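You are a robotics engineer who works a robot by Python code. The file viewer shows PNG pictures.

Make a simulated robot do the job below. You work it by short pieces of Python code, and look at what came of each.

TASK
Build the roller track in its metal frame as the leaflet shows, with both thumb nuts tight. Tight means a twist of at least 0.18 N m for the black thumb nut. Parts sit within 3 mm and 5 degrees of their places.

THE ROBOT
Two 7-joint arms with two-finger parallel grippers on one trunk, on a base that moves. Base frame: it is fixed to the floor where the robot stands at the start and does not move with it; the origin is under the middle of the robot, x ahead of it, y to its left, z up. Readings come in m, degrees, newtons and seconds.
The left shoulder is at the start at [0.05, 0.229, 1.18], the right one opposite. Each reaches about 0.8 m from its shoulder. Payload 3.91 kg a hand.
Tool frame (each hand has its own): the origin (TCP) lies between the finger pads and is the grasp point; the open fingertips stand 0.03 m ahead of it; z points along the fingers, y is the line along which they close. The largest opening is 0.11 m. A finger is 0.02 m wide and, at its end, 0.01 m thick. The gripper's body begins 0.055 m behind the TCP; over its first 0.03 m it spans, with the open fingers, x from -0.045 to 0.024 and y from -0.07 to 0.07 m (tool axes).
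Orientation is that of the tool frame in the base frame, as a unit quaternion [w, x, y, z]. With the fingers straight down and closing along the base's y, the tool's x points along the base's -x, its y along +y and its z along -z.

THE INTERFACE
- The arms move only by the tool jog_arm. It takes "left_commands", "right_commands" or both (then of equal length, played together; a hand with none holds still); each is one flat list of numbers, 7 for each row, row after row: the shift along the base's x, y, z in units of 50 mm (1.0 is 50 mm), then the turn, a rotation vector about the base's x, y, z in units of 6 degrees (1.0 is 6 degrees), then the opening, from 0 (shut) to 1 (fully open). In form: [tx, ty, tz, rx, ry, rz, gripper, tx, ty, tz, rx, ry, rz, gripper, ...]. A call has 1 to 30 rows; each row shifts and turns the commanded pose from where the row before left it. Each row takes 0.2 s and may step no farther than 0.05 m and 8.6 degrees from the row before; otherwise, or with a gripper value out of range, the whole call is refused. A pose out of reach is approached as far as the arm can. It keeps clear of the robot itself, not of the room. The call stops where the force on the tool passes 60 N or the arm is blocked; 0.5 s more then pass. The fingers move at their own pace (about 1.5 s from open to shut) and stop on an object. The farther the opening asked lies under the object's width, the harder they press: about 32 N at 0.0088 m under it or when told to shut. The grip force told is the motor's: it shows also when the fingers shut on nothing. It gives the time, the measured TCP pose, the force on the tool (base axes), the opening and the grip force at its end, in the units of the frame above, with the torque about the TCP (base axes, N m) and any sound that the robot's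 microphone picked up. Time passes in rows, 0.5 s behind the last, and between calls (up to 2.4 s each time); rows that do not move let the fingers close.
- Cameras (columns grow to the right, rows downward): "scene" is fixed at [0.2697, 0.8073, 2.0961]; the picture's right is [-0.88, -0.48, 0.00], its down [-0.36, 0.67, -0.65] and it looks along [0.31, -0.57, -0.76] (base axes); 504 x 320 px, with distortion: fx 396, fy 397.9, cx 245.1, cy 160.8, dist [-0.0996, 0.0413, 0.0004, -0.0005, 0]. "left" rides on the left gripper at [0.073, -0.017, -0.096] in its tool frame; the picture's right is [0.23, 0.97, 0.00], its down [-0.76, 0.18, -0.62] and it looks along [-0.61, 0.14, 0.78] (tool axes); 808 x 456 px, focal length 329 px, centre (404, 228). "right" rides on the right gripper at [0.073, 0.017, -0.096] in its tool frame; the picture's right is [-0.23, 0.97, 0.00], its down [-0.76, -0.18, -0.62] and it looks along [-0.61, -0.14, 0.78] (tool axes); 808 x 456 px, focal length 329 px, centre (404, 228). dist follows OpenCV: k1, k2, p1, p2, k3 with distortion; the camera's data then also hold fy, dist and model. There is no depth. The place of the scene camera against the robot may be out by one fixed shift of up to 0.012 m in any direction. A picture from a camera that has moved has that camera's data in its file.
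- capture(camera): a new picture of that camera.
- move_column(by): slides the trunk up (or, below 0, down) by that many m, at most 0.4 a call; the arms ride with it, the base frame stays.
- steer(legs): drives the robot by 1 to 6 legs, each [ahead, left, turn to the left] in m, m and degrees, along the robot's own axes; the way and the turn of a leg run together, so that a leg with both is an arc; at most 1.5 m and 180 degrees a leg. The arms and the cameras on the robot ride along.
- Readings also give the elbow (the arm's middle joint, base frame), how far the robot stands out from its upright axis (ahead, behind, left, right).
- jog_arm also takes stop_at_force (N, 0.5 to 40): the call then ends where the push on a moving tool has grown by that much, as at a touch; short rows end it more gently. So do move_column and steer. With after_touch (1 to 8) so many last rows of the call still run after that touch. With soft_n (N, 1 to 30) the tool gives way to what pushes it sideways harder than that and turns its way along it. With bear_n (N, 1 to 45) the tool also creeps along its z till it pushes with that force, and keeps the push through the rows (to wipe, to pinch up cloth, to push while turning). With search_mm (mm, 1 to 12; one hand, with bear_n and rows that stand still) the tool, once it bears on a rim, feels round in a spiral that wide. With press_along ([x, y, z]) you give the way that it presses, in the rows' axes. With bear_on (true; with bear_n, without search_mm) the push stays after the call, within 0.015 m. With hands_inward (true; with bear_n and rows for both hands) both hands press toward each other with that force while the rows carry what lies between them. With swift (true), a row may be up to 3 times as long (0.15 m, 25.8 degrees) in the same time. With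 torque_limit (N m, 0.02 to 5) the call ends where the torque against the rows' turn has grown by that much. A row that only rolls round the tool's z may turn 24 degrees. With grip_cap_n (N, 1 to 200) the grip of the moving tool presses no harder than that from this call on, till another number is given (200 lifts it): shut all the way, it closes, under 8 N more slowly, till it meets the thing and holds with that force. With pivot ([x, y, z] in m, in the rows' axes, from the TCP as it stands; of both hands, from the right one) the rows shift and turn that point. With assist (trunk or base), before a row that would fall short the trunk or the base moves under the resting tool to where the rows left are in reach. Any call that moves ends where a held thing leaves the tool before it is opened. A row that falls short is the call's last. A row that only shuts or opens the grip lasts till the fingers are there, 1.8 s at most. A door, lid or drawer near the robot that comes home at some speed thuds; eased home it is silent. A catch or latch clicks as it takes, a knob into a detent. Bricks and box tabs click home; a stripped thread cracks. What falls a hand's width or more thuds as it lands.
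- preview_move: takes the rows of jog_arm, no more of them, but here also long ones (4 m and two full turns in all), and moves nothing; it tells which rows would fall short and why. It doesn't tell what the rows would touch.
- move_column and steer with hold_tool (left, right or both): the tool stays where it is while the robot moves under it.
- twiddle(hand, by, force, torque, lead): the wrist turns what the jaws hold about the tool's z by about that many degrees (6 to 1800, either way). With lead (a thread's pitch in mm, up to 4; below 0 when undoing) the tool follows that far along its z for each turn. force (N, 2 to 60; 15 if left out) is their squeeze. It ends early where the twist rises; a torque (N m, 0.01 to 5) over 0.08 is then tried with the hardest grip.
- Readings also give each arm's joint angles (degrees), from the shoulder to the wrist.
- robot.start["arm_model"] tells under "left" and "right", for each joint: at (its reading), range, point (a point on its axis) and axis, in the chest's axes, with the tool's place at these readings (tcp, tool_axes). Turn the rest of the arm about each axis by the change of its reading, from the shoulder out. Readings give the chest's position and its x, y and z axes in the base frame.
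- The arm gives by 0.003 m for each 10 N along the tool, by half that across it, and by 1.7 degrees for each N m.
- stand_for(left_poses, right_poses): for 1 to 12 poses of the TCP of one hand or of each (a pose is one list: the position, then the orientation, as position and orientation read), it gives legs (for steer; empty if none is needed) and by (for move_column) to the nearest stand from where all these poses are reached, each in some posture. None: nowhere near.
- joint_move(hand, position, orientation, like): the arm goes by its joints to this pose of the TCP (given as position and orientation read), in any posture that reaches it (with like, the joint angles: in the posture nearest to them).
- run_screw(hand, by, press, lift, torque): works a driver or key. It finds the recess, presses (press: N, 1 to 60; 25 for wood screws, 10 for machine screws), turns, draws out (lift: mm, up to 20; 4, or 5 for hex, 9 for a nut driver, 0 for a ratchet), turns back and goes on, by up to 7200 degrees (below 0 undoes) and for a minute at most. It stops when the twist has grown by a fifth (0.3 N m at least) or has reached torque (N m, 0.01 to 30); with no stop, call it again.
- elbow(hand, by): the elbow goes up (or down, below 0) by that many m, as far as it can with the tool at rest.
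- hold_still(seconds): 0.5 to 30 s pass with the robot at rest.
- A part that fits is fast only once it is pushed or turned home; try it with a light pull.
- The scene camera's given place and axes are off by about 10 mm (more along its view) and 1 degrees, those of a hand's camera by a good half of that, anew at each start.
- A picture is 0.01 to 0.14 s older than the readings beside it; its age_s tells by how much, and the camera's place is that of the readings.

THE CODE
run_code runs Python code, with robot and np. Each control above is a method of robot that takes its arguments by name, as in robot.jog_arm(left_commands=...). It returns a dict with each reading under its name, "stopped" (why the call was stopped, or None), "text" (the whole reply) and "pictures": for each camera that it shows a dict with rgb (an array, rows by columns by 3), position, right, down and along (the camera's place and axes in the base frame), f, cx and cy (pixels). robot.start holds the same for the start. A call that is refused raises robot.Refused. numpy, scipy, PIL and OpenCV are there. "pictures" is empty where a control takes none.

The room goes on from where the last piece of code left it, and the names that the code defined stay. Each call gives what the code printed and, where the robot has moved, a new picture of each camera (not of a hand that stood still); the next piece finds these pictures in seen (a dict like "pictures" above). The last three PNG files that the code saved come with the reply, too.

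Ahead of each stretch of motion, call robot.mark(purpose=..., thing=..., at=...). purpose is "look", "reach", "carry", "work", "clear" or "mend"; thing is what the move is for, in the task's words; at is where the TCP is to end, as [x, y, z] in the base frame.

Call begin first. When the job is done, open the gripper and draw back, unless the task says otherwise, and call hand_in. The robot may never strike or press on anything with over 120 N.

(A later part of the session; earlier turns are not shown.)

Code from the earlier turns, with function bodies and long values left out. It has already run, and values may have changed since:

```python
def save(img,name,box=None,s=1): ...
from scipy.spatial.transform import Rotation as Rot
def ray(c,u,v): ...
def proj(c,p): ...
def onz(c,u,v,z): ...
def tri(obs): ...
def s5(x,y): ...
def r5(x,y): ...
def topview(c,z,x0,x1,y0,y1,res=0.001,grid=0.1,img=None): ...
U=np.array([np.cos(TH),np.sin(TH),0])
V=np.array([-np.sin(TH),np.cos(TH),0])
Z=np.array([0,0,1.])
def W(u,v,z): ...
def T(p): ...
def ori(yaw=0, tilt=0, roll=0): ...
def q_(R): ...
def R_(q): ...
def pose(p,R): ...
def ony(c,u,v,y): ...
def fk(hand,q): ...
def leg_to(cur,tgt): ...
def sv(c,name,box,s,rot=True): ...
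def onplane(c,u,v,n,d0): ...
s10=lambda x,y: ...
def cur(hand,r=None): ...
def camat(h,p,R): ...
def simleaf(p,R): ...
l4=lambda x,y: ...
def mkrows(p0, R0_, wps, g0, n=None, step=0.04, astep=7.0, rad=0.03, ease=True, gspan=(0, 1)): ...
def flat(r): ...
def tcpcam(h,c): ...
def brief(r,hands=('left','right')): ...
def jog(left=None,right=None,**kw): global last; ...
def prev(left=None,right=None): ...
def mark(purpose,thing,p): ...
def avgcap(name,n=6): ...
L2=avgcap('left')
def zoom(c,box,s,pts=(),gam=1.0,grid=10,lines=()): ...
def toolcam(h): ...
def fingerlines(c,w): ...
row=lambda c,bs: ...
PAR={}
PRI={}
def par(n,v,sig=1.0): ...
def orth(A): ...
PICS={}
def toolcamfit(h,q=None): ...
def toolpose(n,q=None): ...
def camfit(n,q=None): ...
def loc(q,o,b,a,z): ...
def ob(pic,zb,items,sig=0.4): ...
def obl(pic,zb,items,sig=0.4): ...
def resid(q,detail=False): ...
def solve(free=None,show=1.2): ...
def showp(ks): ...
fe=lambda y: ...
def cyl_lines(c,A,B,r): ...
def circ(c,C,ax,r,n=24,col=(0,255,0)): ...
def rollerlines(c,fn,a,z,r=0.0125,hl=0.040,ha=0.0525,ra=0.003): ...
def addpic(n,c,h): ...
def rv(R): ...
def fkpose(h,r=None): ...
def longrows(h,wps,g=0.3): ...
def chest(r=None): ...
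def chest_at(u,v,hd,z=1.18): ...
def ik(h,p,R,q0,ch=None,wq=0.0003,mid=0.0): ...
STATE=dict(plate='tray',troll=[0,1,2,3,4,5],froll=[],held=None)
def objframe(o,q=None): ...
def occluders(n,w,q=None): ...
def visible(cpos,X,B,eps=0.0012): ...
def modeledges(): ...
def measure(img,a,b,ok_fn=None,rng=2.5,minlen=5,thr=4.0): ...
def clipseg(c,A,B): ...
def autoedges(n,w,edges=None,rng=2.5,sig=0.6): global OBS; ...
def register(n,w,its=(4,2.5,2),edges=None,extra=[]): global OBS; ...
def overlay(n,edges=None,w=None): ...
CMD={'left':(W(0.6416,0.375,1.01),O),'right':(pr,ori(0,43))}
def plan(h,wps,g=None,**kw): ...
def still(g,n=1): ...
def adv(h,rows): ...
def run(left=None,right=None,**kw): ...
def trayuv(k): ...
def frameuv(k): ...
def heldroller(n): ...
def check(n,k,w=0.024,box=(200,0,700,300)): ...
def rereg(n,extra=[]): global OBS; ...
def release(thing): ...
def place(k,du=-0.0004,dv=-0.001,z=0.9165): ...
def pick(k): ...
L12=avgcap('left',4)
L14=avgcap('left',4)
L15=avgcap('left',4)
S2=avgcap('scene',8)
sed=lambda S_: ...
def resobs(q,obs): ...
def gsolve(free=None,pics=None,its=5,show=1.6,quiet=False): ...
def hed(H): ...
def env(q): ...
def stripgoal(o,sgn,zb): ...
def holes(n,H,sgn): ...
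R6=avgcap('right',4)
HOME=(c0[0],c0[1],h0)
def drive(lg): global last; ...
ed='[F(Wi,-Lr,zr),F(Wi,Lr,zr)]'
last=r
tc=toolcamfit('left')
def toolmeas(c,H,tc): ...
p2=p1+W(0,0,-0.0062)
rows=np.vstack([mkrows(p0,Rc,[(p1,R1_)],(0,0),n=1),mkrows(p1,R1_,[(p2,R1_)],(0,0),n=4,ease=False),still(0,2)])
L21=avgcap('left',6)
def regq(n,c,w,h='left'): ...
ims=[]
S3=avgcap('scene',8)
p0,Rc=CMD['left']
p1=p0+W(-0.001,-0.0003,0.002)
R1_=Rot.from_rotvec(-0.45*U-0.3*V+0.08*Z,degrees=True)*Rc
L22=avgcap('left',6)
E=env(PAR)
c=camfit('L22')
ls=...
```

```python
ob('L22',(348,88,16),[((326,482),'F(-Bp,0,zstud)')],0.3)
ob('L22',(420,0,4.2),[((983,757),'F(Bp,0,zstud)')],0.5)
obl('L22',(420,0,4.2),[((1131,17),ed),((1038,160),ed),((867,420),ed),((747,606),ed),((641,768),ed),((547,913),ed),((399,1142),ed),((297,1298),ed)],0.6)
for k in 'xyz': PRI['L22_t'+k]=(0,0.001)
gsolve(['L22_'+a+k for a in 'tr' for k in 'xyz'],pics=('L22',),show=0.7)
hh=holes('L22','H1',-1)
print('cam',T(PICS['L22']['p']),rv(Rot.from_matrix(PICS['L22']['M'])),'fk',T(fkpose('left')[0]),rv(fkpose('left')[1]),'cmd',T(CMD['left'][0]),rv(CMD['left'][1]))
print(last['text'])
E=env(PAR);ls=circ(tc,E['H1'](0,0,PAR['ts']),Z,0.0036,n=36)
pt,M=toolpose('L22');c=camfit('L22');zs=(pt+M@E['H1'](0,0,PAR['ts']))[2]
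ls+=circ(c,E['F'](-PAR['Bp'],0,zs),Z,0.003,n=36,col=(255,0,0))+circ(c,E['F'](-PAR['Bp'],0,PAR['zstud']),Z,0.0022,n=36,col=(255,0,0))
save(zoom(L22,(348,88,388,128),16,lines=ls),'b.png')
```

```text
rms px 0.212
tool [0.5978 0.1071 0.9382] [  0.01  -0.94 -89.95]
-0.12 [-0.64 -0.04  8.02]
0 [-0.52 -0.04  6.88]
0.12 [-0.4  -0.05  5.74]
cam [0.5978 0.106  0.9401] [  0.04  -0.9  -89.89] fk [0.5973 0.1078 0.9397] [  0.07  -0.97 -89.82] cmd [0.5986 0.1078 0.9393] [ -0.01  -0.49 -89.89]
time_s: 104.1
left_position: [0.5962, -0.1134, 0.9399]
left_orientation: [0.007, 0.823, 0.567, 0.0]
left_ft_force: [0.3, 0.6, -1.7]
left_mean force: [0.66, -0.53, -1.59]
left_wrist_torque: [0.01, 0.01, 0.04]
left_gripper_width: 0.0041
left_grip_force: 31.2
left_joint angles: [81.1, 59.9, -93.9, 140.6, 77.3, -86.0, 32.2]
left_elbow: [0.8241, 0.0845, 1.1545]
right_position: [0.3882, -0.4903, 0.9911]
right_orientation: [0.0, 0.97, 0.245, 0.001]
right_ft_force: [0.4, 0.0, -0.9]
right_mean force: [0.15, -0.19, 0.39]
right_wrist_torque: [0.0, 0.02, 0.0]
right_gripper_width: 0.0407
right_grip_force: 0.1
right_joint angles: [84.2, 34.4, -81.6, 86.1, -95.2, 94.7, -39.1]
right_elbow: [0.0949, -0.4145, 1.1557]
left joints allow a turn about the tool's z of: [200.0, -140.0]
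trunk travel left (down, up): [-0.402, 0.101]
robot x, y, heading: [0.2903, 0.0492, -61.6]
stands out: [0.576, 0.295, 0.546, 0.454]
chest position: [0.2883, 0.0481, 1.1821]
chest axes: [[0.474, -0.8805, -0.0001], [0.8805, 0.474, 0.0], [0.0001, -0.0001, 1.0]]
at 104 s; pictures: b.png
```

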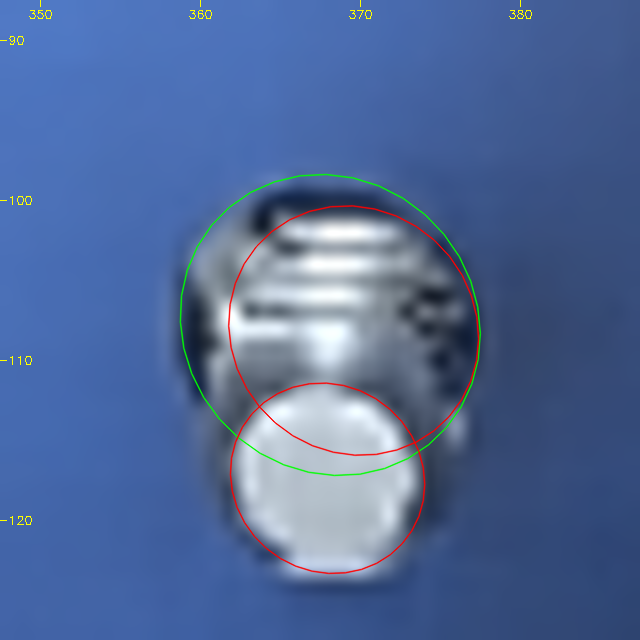

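```python
def tilt(R,Rd): return T((R*Rd.inv()).as_rotvec(degrees=True)).round(2)
pt,M=toolpose('L22');Rn=Rot.from_matrix(M)
pg,Rg=stripgoal('h1',-1,PAR['zr']+0.0068);pg=pg+W(-0.0001,0,0)
dR=Rg*Rn.inv();print('dp',T(pg-pt),'dR',tilt(Rg,Rn))
p0,Rc=CMD['left'];p1=p0+(pg-pt);R1_=dR*Rc;p2=p1+W(0,0,-0.0072)
mark('carry','blue guide strip',p2)
rows=np.vstack([mkrows(p0,Rc,[(p1,R1_)],(0,0),n=2,ease=False),mkrows(p1,R1_,[(p2,R1_)],(0,0),n=5,ease=False),still(0,2)])
r=run(left=rows,stop_at_force=14)
print(tilt(cur('left')[1],Rg))
L23=avgcap('left',6);addpic('L23',L23,'left')
E=env(PAR);c=camfit('L23')
ls=overlay('L23')
ls+=circ(c,E['F'](PAR['Bp'],0,PAR['zstud']),Z,0.0022,col=(255,0,0))+circ(c,E['F'](-PAR['Bp'],0,PAR['zstud']),Z,0.0022,col=(255,0,0))
save(zoom(L23,(420,0,780,345),4.2,lines=ls),'a.png')
save(zoom(L23,(345,93,385,133),16,lines=ls),'b.png')
```

```text
dp [ 0.0008 -0.0003 -0.0005] dR [0.59 0.61 0.06]
t 106.1 stopped: None
left uvz [0.5997 0.1064 0.9321] rotvec(table) [ -0.6  -0.5 -89.8] F [-0.1  2.1  3.7] M [-0.33 -0.02  0.05] w 0.0041 g 31.6 q [80.1, 60.1, -94.3, 140.0, 76.6, -85.0, 31.4]
["left joints allow a turn about the tool's z of: [200.0, -140.0]"]
left read-cmd mm [ 0.3 -1.1  0.5]
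[-0.67  0.04  0.11]
at 106 s; pictures: scene, left, a.png, b.png
```

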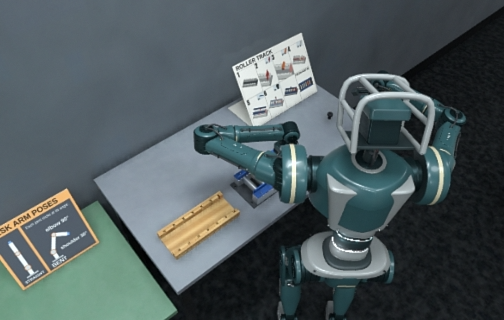

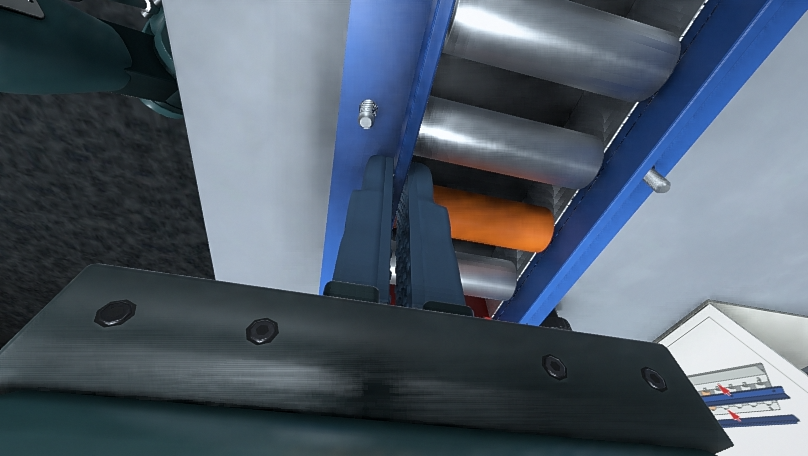

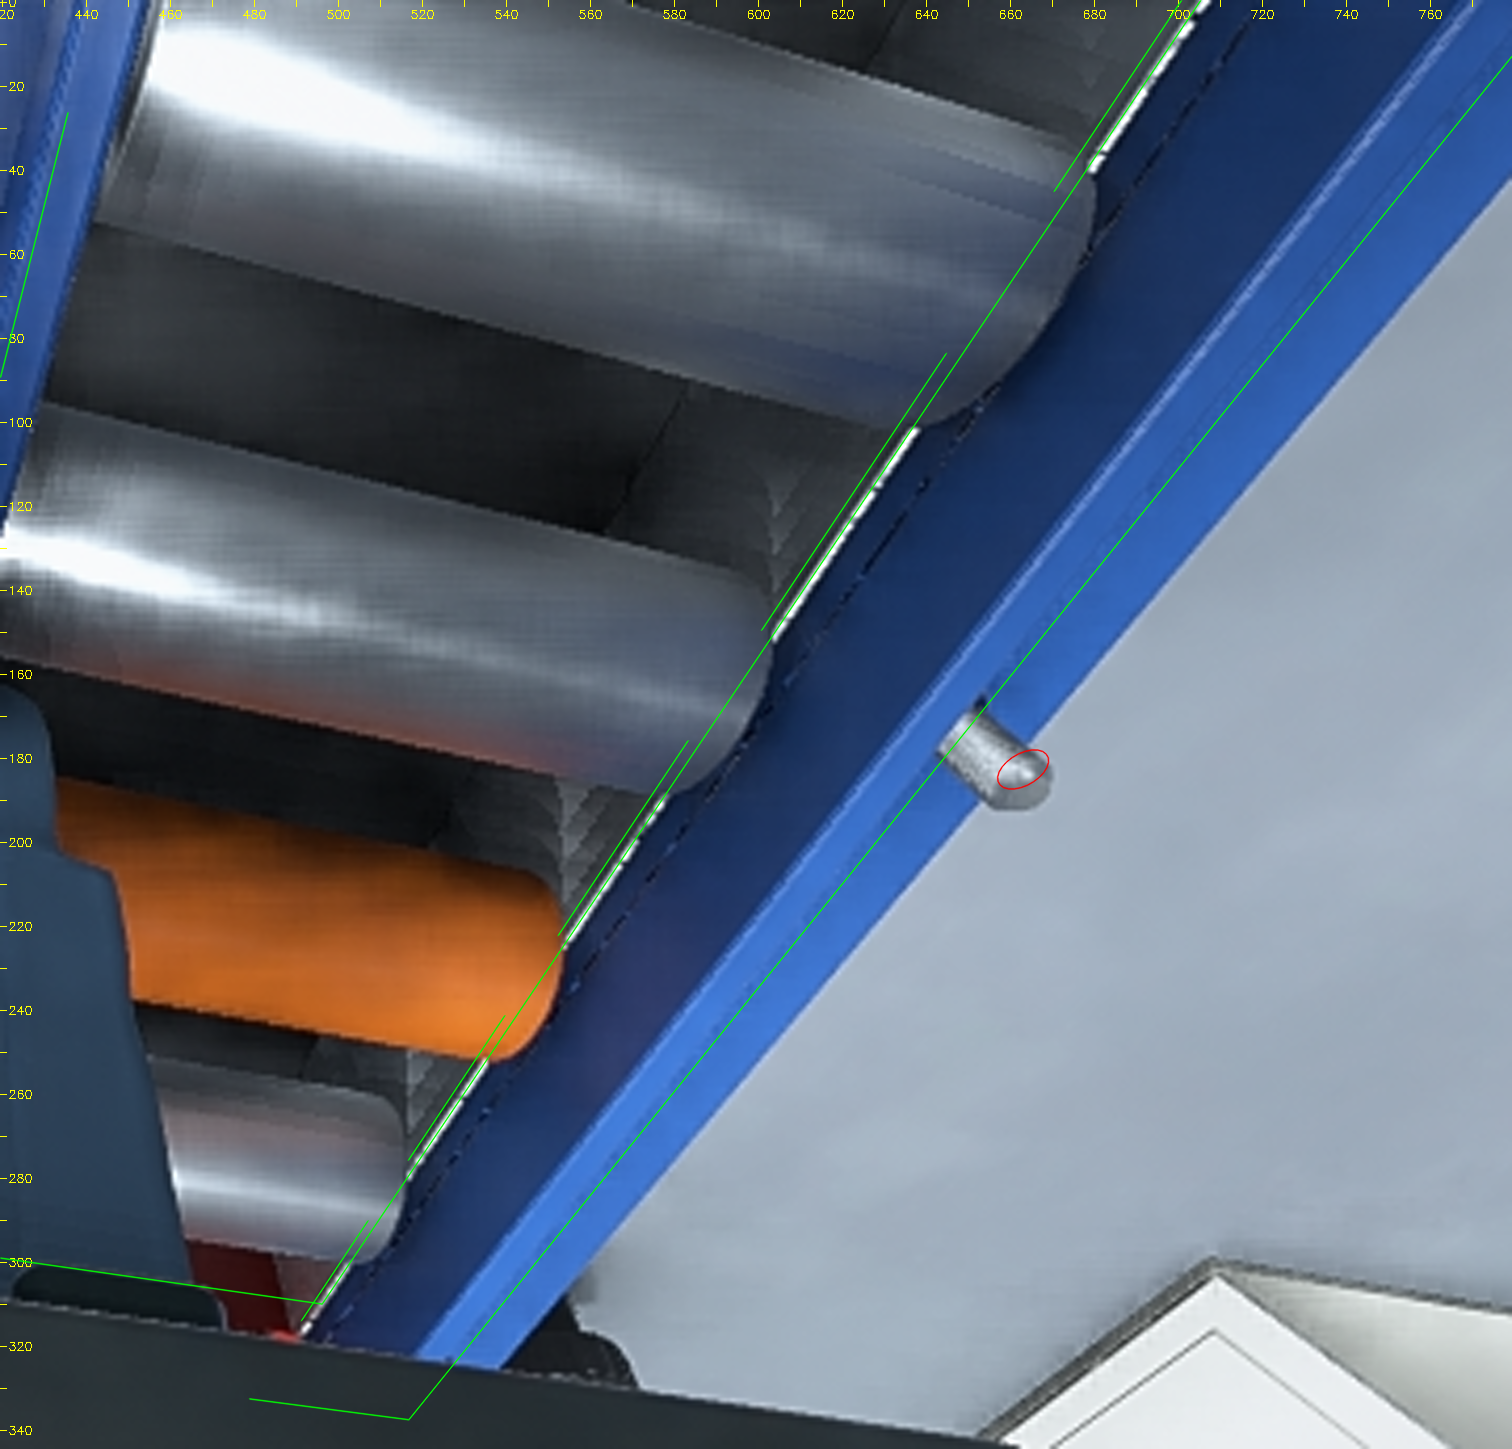

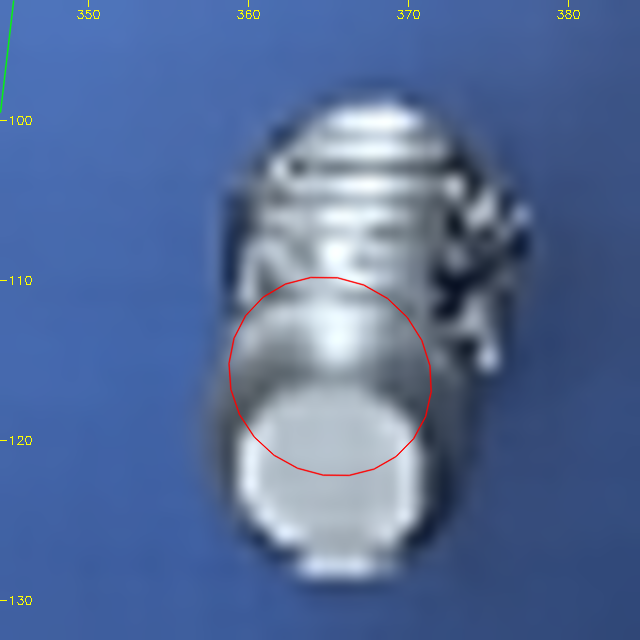

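```python
ob('L23',(345,93,16),[((331,478),'F(-Bp,0,zstud)')],0.3)
ob('L23',(420,0,4.2),[((1025,787),'F(Bp,0,zstud)')],0.5)
obl('L23',(420,0,4.2),[((1205,3),ed),((1093,168),ed),((913,430),ed),((776,637),ed),((665,798),ed),((566,944),ed),((410,1175),ed),((304,1331),ed)],0.6)
for k in 'xyz': PRI['L23_t'+k]=(0,0.001)
gsolve(['L23_'+a+k for a in 'tr' for k in 'xyz'],pics=('L23',),show=0.7)
hh=holes('L23','H1',-1)
print([m.round(2).tolist() for m in toolmeas(L23,'H1',tc)])
# what in-hand pitch does to these edges
for db in (0,0.01,-0.01,-0.02):
    q=dict(PAR);q['h1b']+=db;Eq=env(q);a,b=proj(tc,[Eq['H1'](-PAR['be'],0.04,PAR['ts']),Eq['H1'](-PAR['be'],-0.11,PAR['ts'])])
    print(db,[round(a[0]+(b[0]-a[0])*(y-a[1])/(b[1]-a[1]),2) for y in (17.8,272.3)],(pt+M@Eq['H1'](0,-0.12,0))[2]-(pt+M@E['H1'](0,-0.12,0))[2])
save(np.hstack([zoom(L23,(300,0,480,320),4.5,gam=0.7),zoom(L22,(300,0,480,320),4.5,gam=0.7)]),'c.png')
print(last['left_mean force'],T(np.array(last['left_mean force'])))
```

```text
rms px 0.456
   L23 F(Bp,0,zstud) [0.4 1.2]
tool [0.5986 0.1066 0.9319] [ -0.49  -0.73 -89.94]
-0.12 [-0.16 -0.7   2.17]
0 [-0.05 -0.71  0.64]
0.12 [ 0.05 -0.72 -0.88]
[[[348.4, 17.82], [320.59, 272.33]], [[431.4, 86.04], [416.07, 140.79]]]
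0 [np.float64(348.1), np.float64(320.29)] 0.0
0.01 [np.float64(348.01), np.float64(320.48)] -0.0011998906461424541
-0.01 [np.float64(348.19), np.float64(320.1)] 0.0011997768065608039
-0.02 [np.float64(348.29), np.float64(319.91)] 0.002399319795610255
[1.1, 1.76, 3.37] [0.3962 2.0373 3.37  ]
at 106 s; pictures: c.png
```

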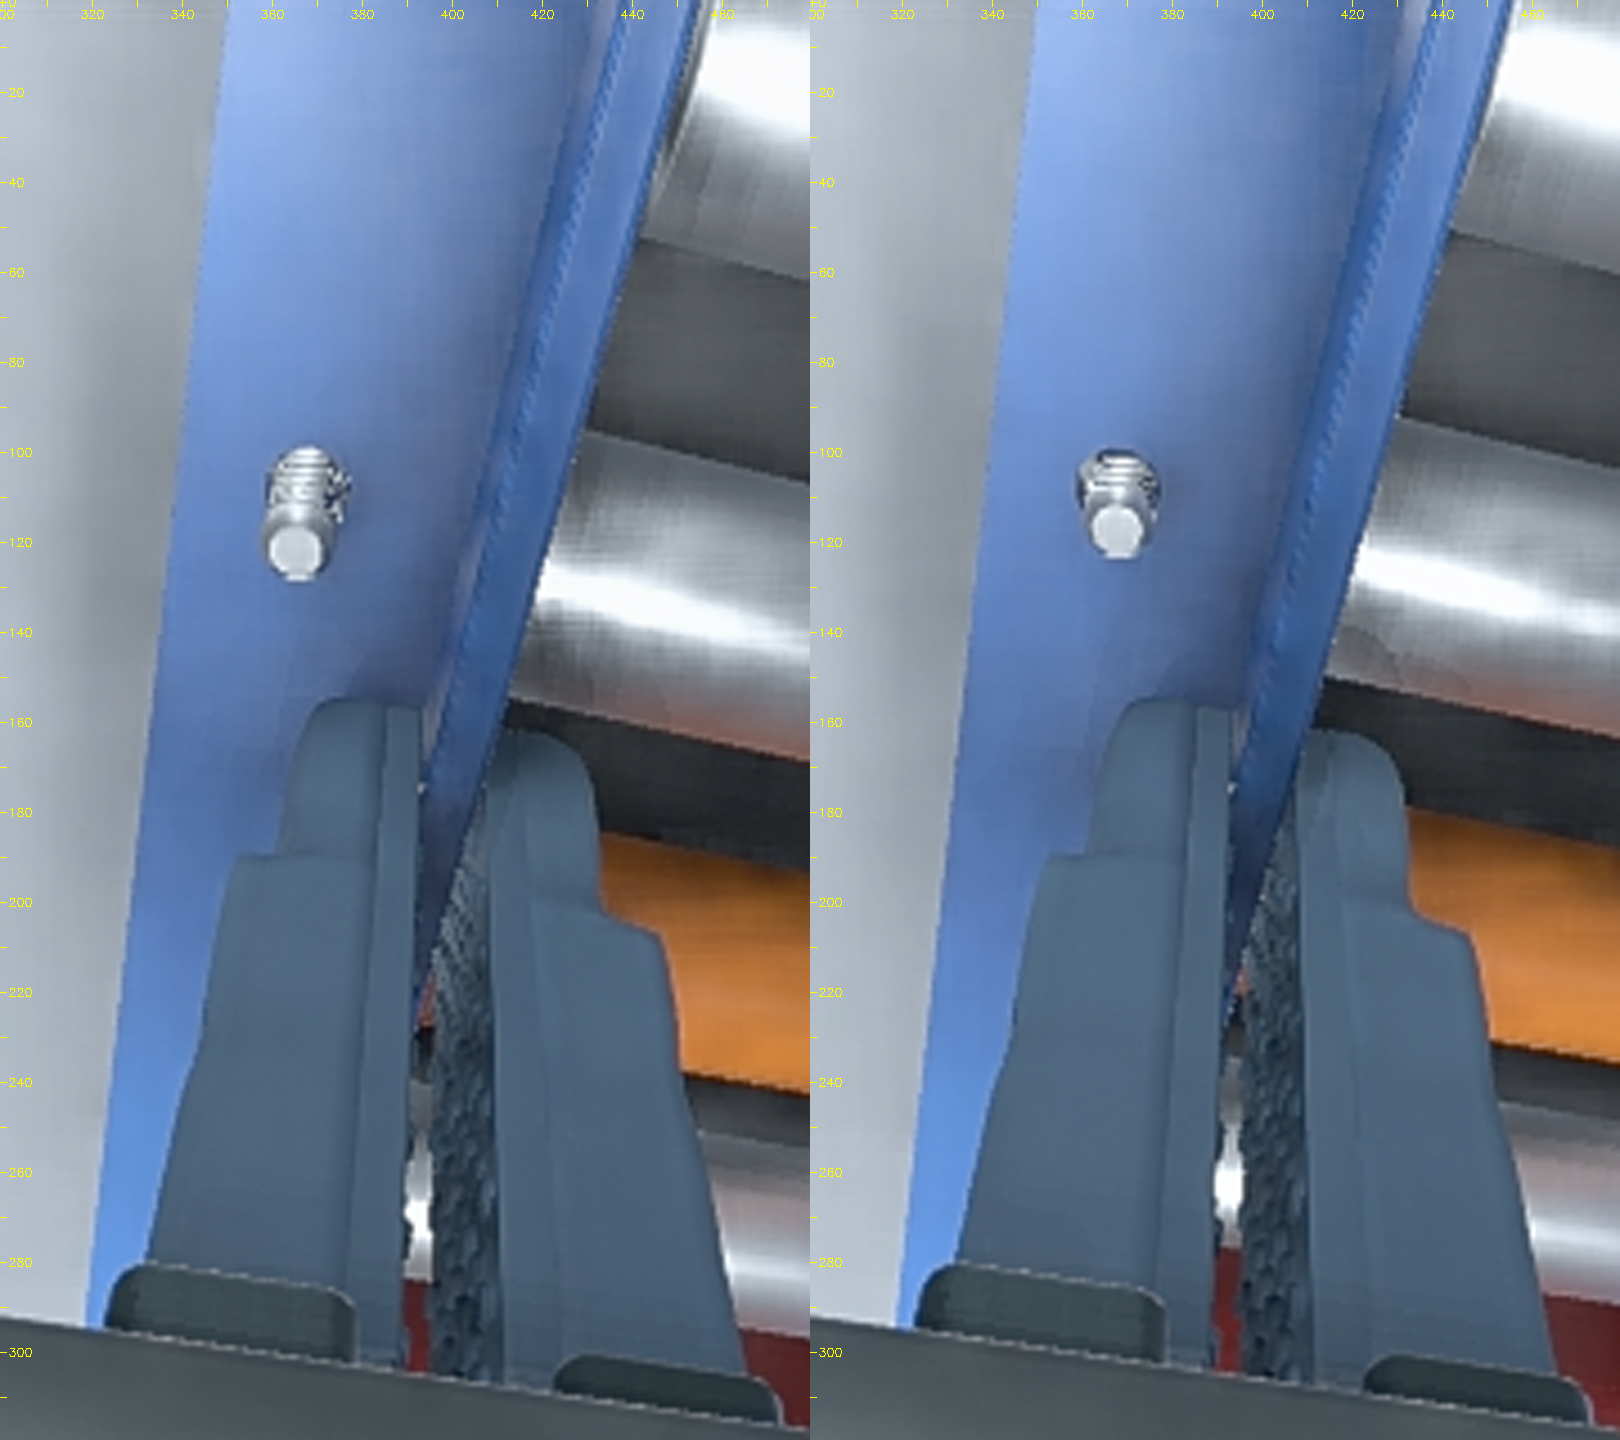

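```python
mark('clear','blue guide strip',CMD['left'][0])
r=run(left=still(0.13))
u0,v0,_=T(CMD['left'][0]);p=W(0.765,0.25,1.02)
mark('clear','blue guide strip',p)
r=run(left=plan('left',[(W(u0,v0,1.0),None),(p,ori(-90))],0.6,gspan=(0.4,1)))
L24=avgcap('left',6);addpic('L24',L24,'left')
save(zoom(L24,(0,0,420,300),3.6),'a.png')
```

```text
t 107.1 stopped: None
left uvz [0.5996 0.1066 0.9318] rotvec(table) [ -0.5  -0.6 -89.9] F [-0.6  0.3 -0.6] M [ 0.   -0.01 -0.02] w 0.0141 g 0.1 q [80.0, 60.3, -94.3, 140.1, 76.4, -84.9, 31.4]
["left joints allow a turn about the tool's z of: [200.0, -140.0]"]
left read-cmd mm [ 0.2 -0.9  0.2]
t 109.6 stopped: None
left uvz [0.7636 0.2492 1.0202] rotvec(table) [ -0.3  -0.  -90. ] F [-0.4  0.2  0.6] M [ 0.02 -0.    0.05] w 0.066 g 0.1 q [86.1, 93.7, -80.7, 122.5, 93.4, -94.3, -20.4]
["left joints allow a turn about the tool's z of: [150.0, -190.0]"]
left read-cmd mm [-1.4 -0.8  0.2]
at 110 s; pictures: scene, left, a.png
```

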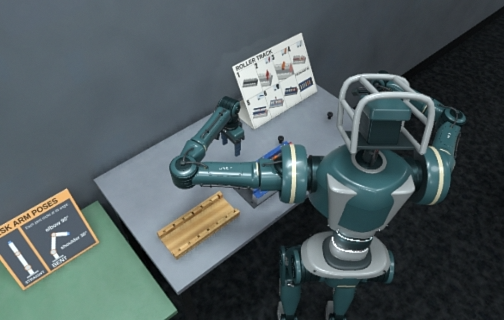

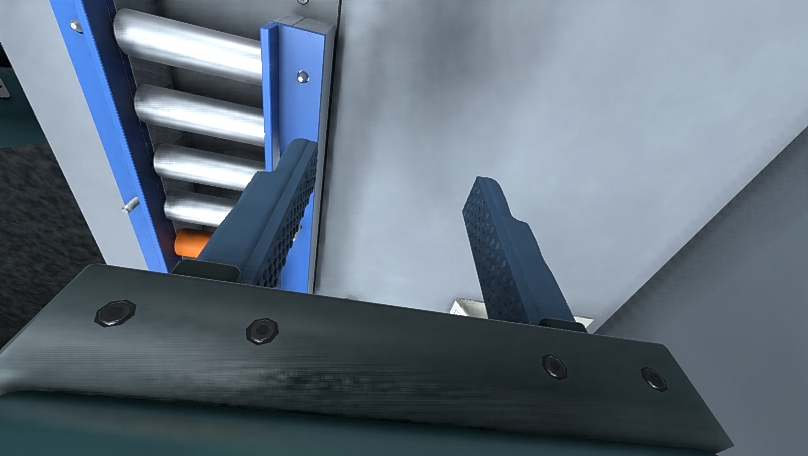

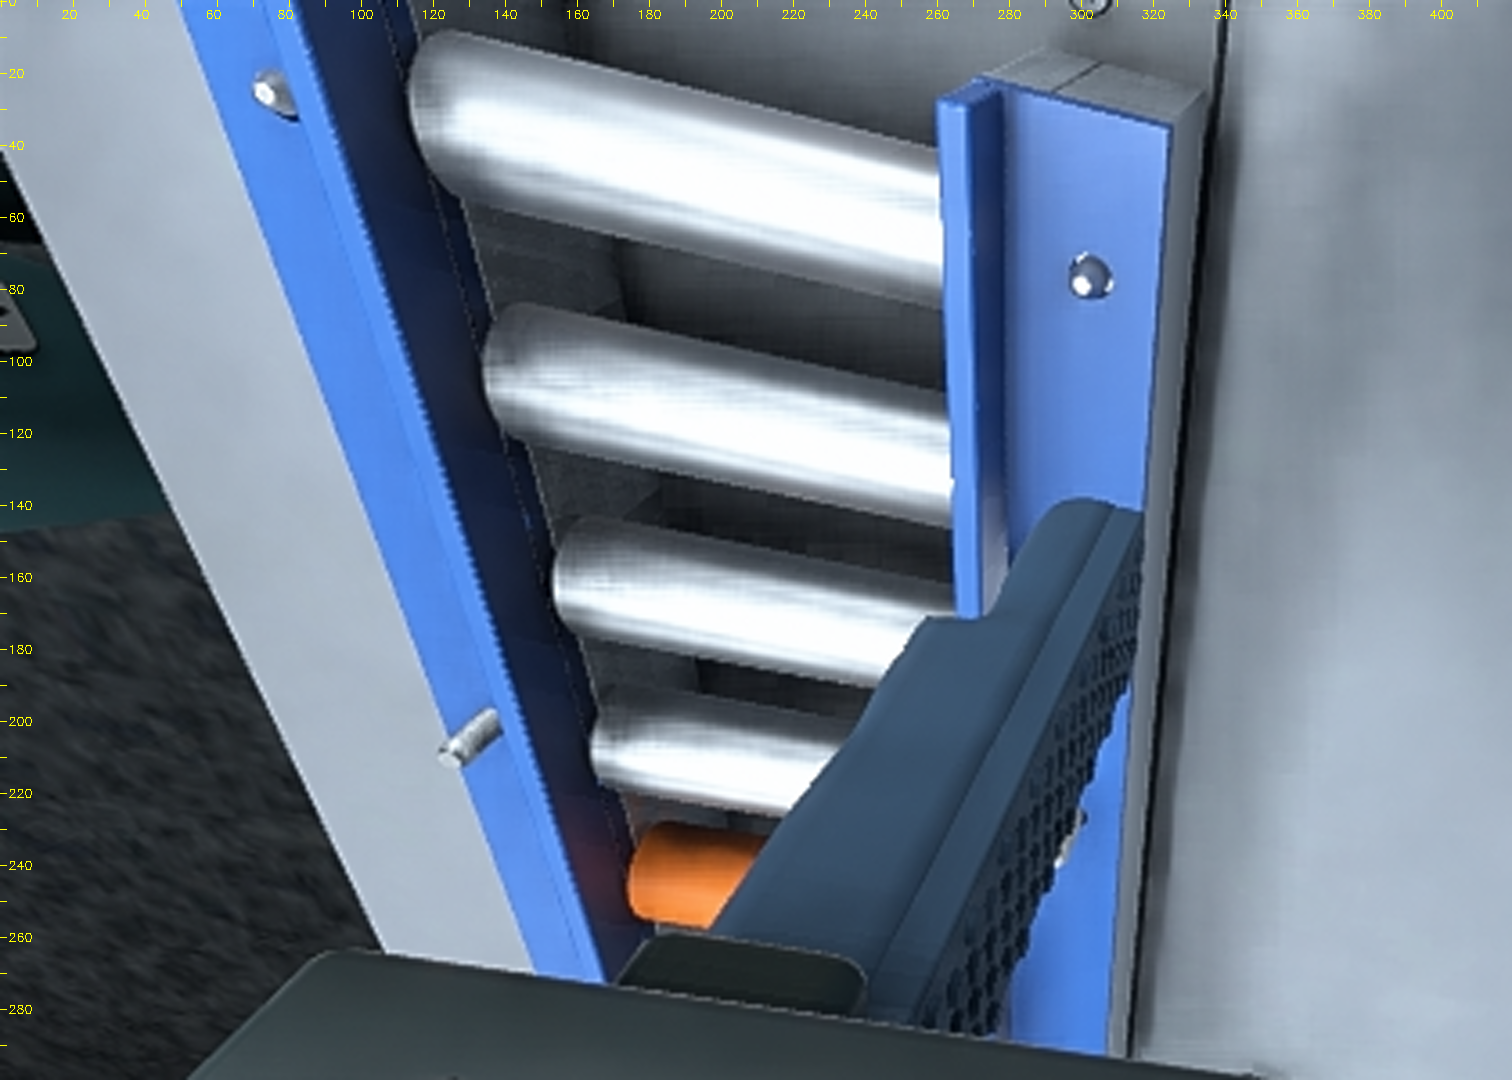

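```python
c0,A0=chest();h1_=np.degrees(np.arctan2(A0[1,0],A0[0,0]))
lg=leg_to((c0[0],c0[1],h1_),HOME);print(lg)
mark('reach','black thumb nut',W(0.757,-0.02,0.99))
drive(lg)
R8=avgcap('right',6);addpic('R8',R8,'right')
E=env(PAR);c=camfit('R8')
se=lambda s:['[F(%s(Bp-bf),-Ls,zr+hfl),F(%s(Bp-bf),Ls,zr+hfl)]'%(s,s),'[F(%s(Bp+be),-Ls,zr+ts),F(%s(Bp+be),Ls,zr+ts)]'%(s,s),'[F(%s(Bp+be),-Ls,zr+ts),F(%s(Bp-bf),-Ls,zr+ts)]'%(s,s)]
ls=overlay('R8',se('')+se('-')+['[F(-Wp,-Lp,zp),F(Wp,-Lp,zp)]','[F(Wp,-Lp,zp),F(Wp,Lp,zp)]'])+circ(c,W(PAR['n1u'],PAR['n1v'],PAR['zt']+PAR['hnut']),Z,0.013)
save(zoom(R8,(20,0,460,210),3.6,lines=ls),'a.png')
```

```text
[-0.013791241607089774, -0.00412209452479752, 40.63464401143317]
t 112.0 stopped: None
left uvz [0.5637 0.5556 1.0191] rotvec(table) [ -0.2  -0.2 -50. ] F [ 0.1 -0.6 -1. ] M [ 0.    0.   -0.01] w 0.066 g 0.1 q [86.1, 93.6, -80.7, 122.6, 93.3, -94.3, -20.2]
right uvz [ 0.7556 -0.0258  0.9914] rotvec(table) [  0.1  -0.1 -90.4] F [ 0.7 -0.4 -0.5] M [0.01 0.01 0.  ] w 0.0407 g 0.2 q [84.2, 34.4, -81.6, 86.1, -95.2, 94.7, -39.1]
left read-cmd [-1.6 -1.1 -0.9] [  0.    -0.   -49.99]
right read-cmd [-0.9 -0.5  1.4] [ -0.   -0.  -90.6]
chest [0.2376 0.1488 1.1816] -0.696082465435965
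at 112 s; pictures: scene, right, left, a.png
```

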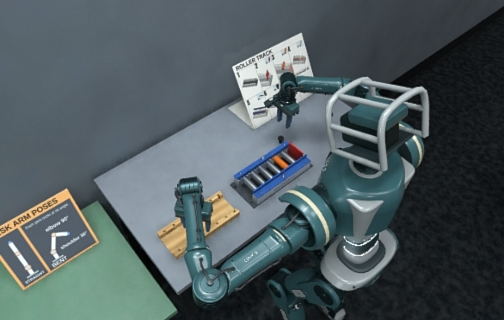

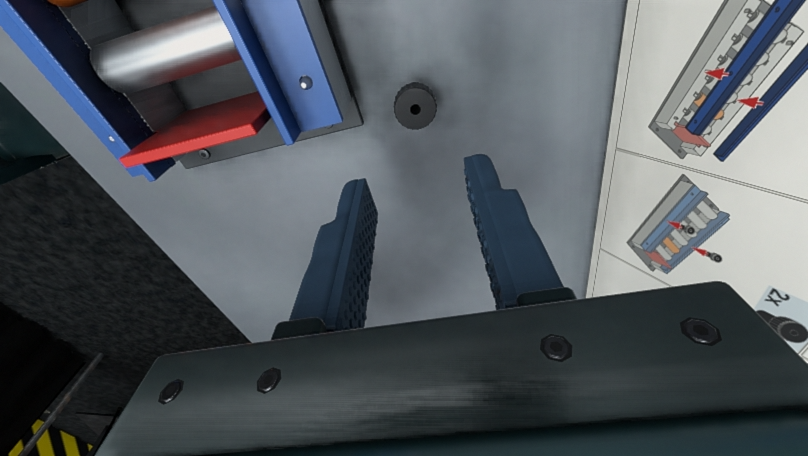

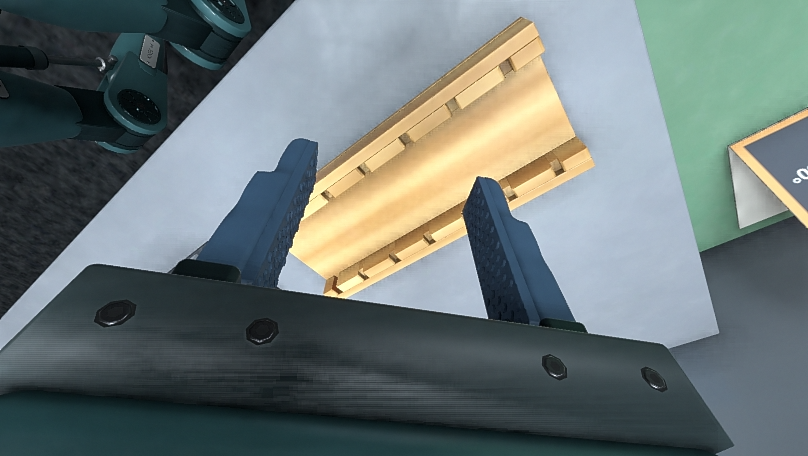

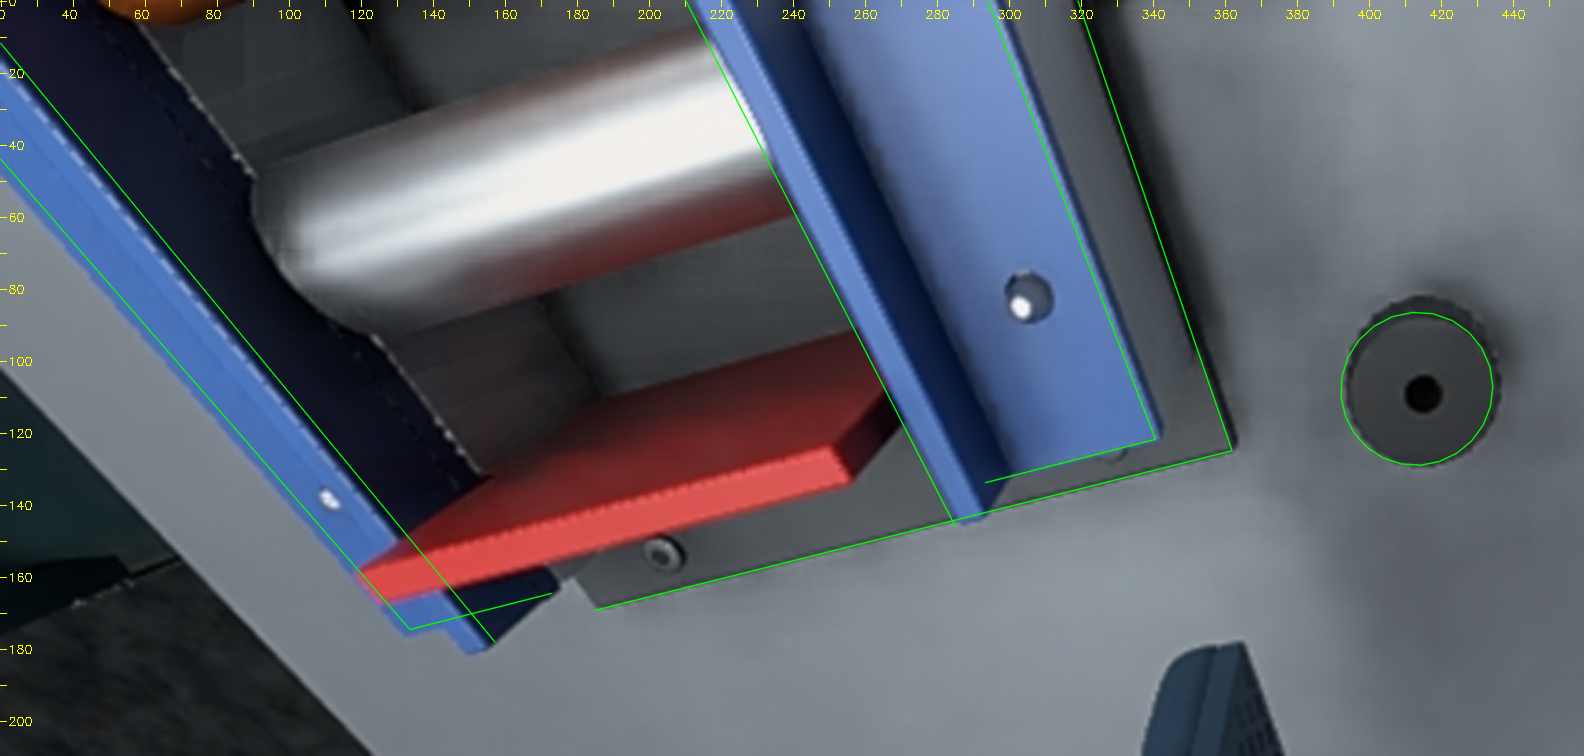

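```python
save(zoom(R8,(0,0,220,190),7,gam=0.7),'a.png')
save(zoom(R8,(200,0,450,160),6,gam=0.8),'b.png')
save(zoom(L24,(40,0,200,280),5,gam=0.7),'c.png')
```

```text
at 112 s; pictures: a.png, b.png, c.png
```

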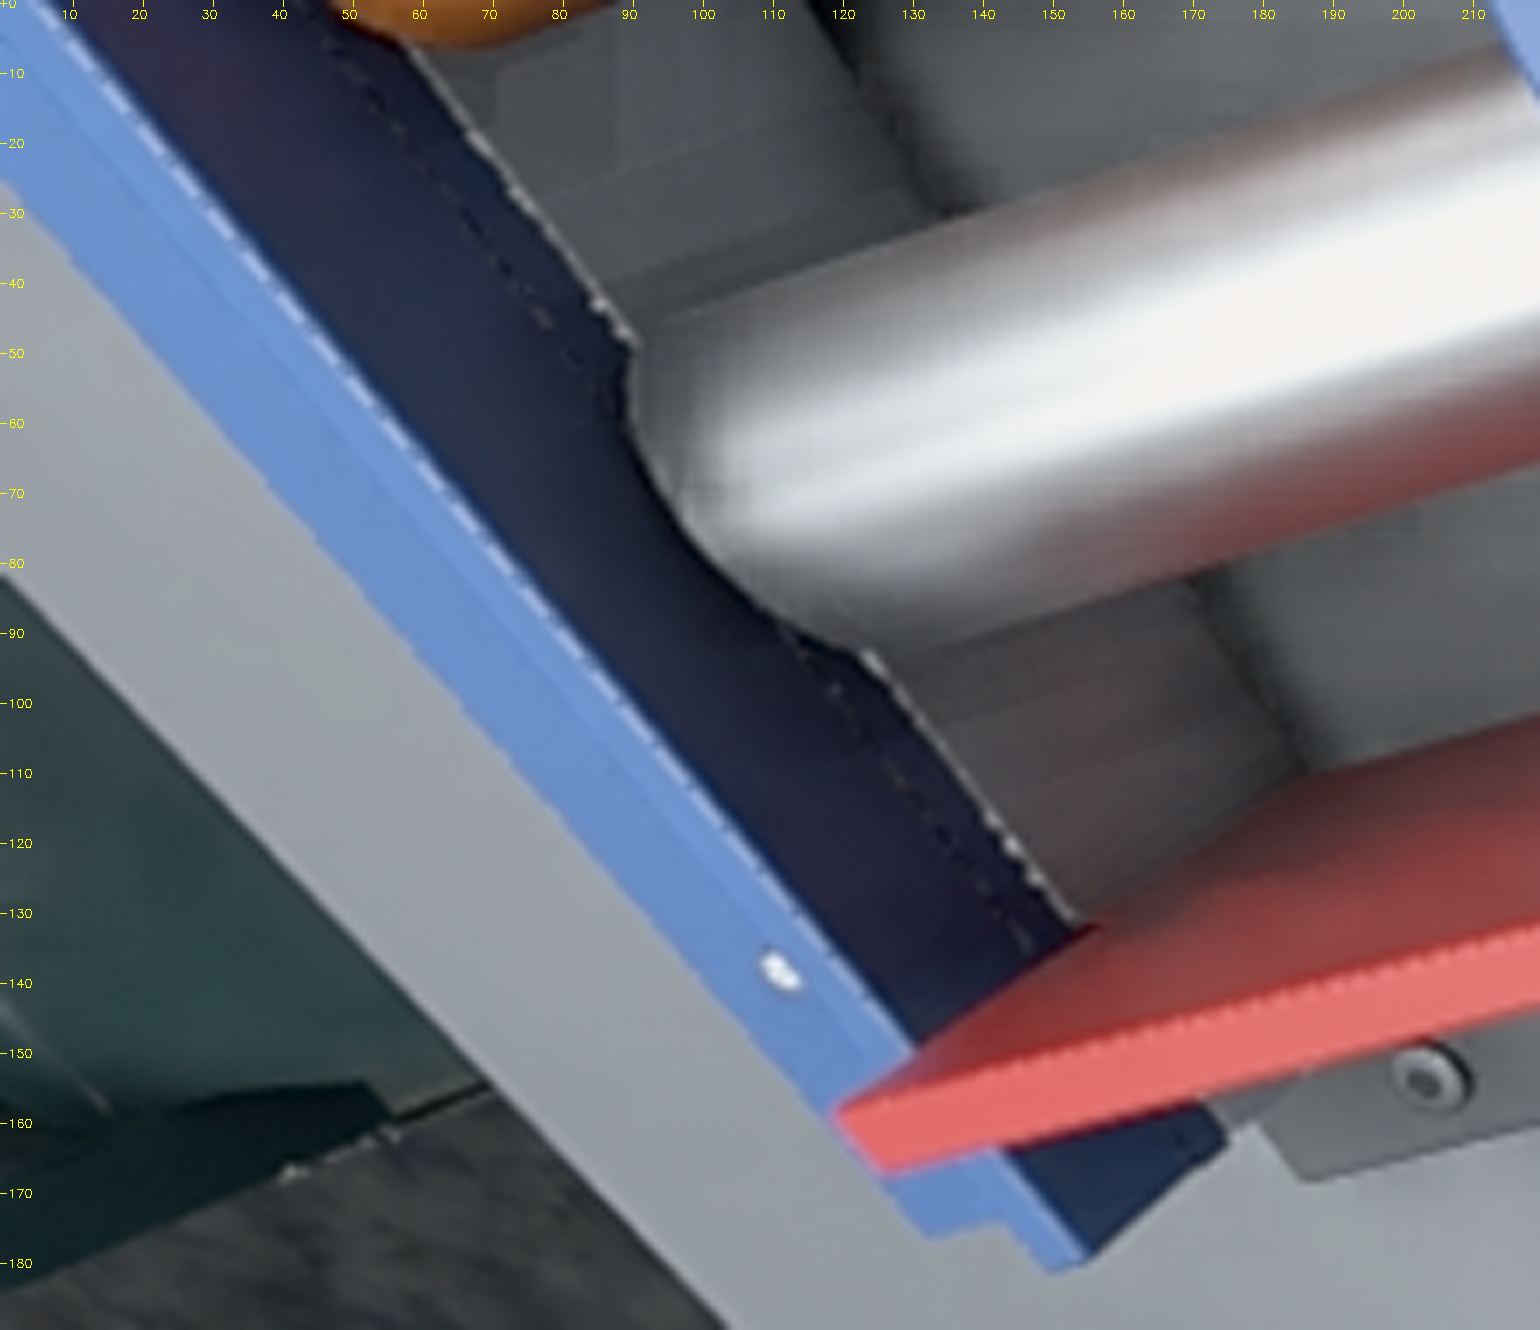

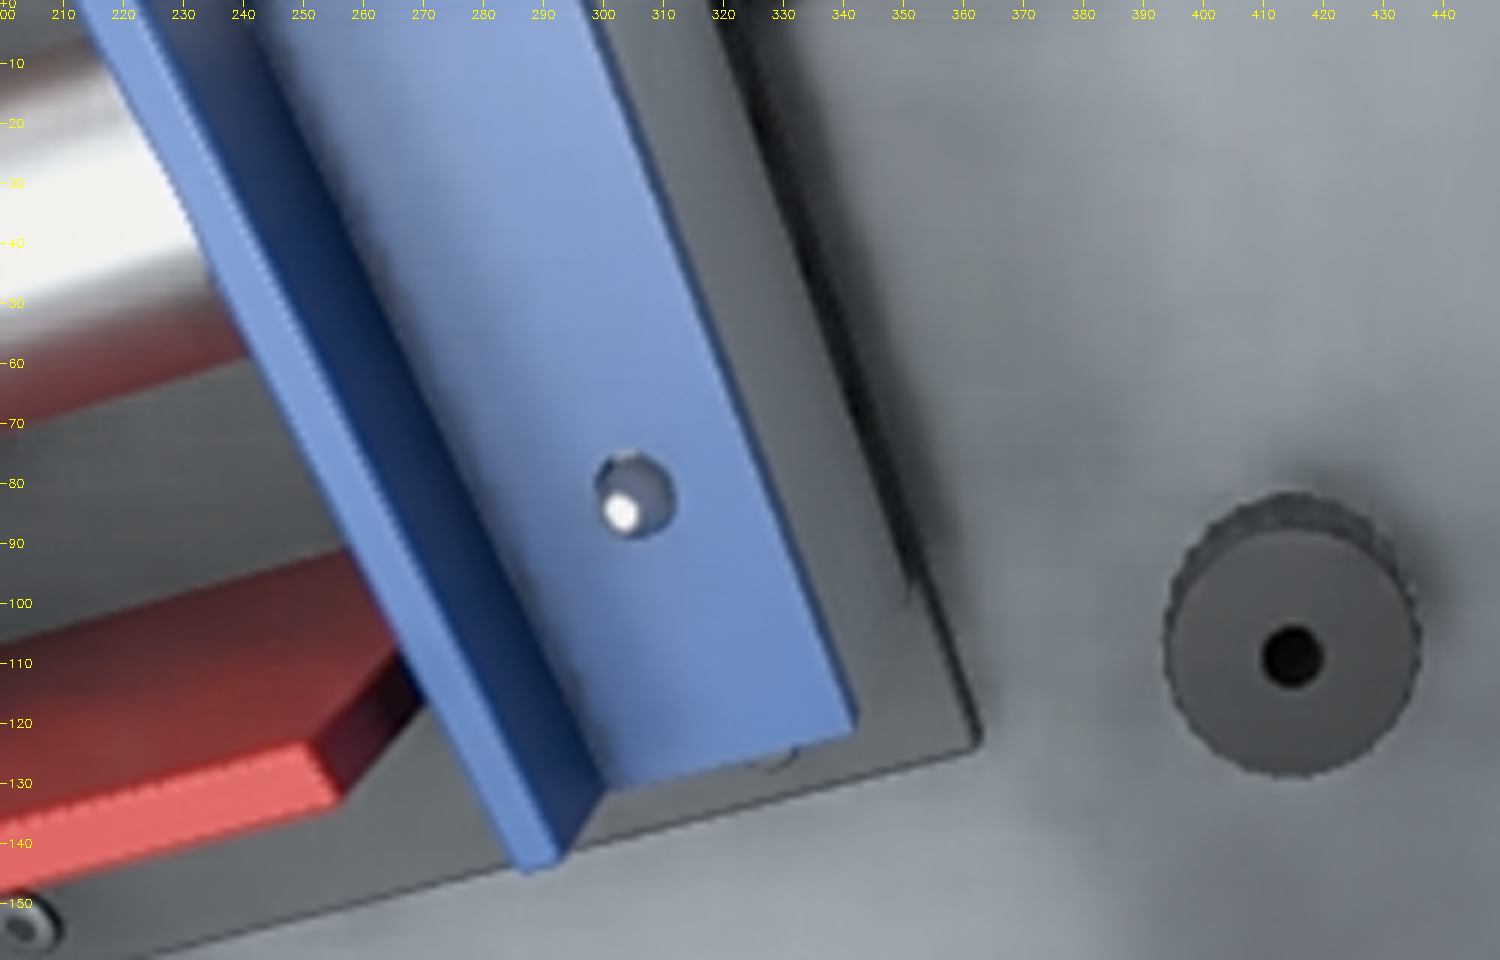

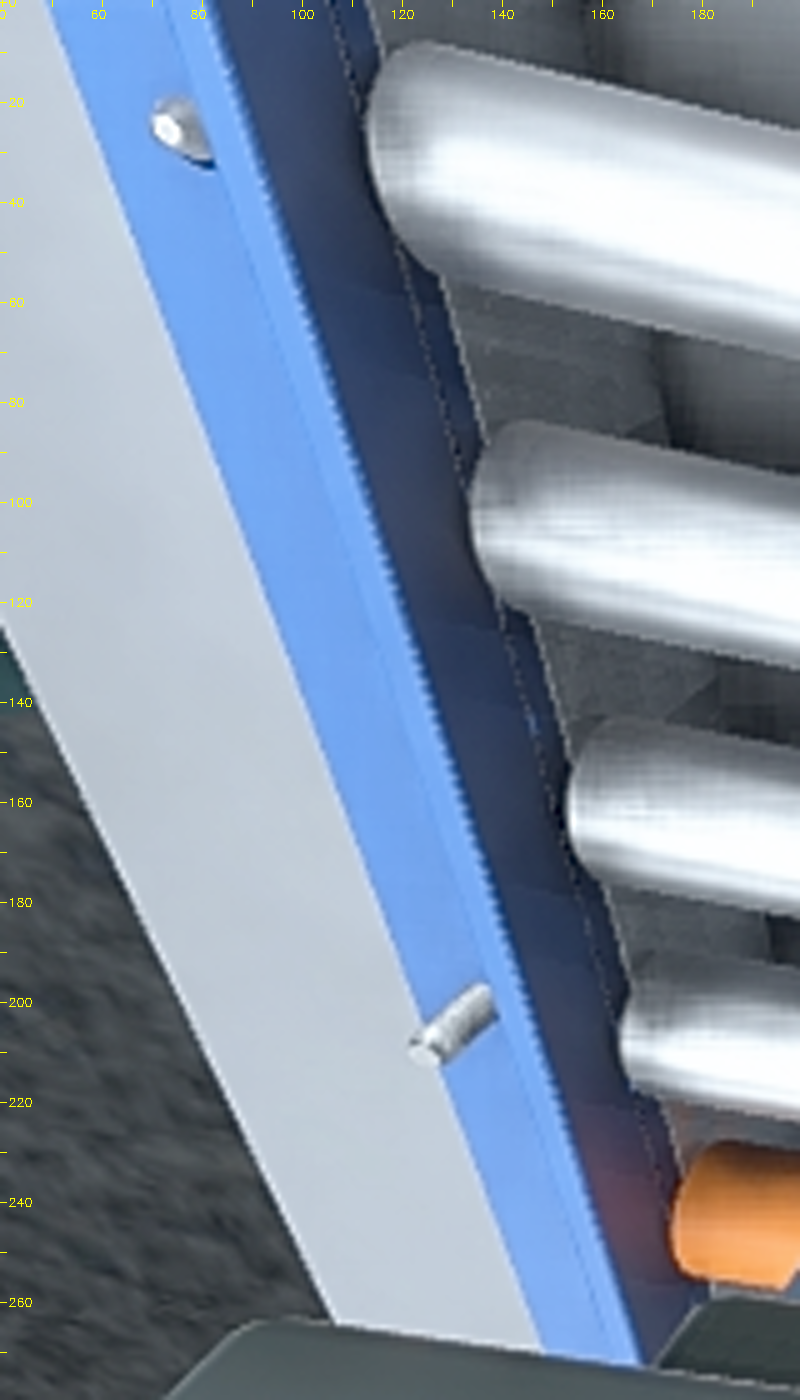

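```python
ob('R8',(200,0,6),[((1293,657),'W(n1u,n1v,zt+hnut)')],0.3)
ob('R8',(200,0,6),[((621,512),'F(Bp,-Lpin,zpin)'),((977,746),'F(Wp,-Lp,zp)'),((24,926),'F(-Bsc,-Lsc,zsc)')],0.5)
ob('R8',(0,0,7),[((781,971),'F(-Bp,-Lpin,zpin)'),((1306,1183),'F(-Wp,-Lp,zp)')],0.6)
obl('R8',(0,0,7),[((410,52),'[F(-Wi,-Lr,zr),F(-Wi,Lr,zr)]'),((1073,916),'[F(-Wi,-Lr,zr),F(-Wi,Lr,zr)]')],0.6)
gsolve(['n1u','n1v']+['R8_'+a+k for a in 'tr' for k in 'xyz'],pics=('R8','R5'),show=0.8);showp('n1u n1v')
pt,M=toolpose('R8');print('tool',T(pt),tilt(Rot.from_matrix(M),ori(-90)),'cmd',T(CMD['right'][0]),'read',T(cur('right')[0]),tilt(cur('right')[1],ori(-90)),tilt(CMD['right'][1],ori(-90)))
ims=[zoom(PICS['L10']['c'],(560,45,620,95),10),zoom(PICS['L6']['c'],(728,88,798,138),10)[:, :700],zoom(L2,(5,95,55,145),10)]
save(np.hstack(ims),'a.png')
ims=[zoom(R6,(135,155,190,205),10),zoom(PICS['L5']['c'],(652,55,702,105),10),zoom(L23,(345,90,395,140),10)]
save(np.hstack(ims),'b.png')
```

```text
rms px 0.526
   R5 F(-Bp,0,zstud) [ 0.8 -0.5]
   R5 F(-Bp,0,zr) [ 0.9 -0.1]
   R8 F(Wp,-Lp,zp) [0.2 0.8]
   R8 F(-Bp,-Lpin,zpin) [ 1.6 -0.5]
   R8 F(-Wp,-Lp,zp) [-1.   0.5]
n1u=757.20(0.22), n1v=-20.27(0.25)
tool [ 0.7555 -0.0264  0.991 ] [-0.09 -0.14 -0.6 ] cmd [ 0.7565 -0.0253  0.99  ] read [ 0.7556 -0.0258  0.9914] [ 0.03 -0.16 -0.44] [-0.   0.  -0.6]
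at 112 s; pictures: a.png, b.png
```

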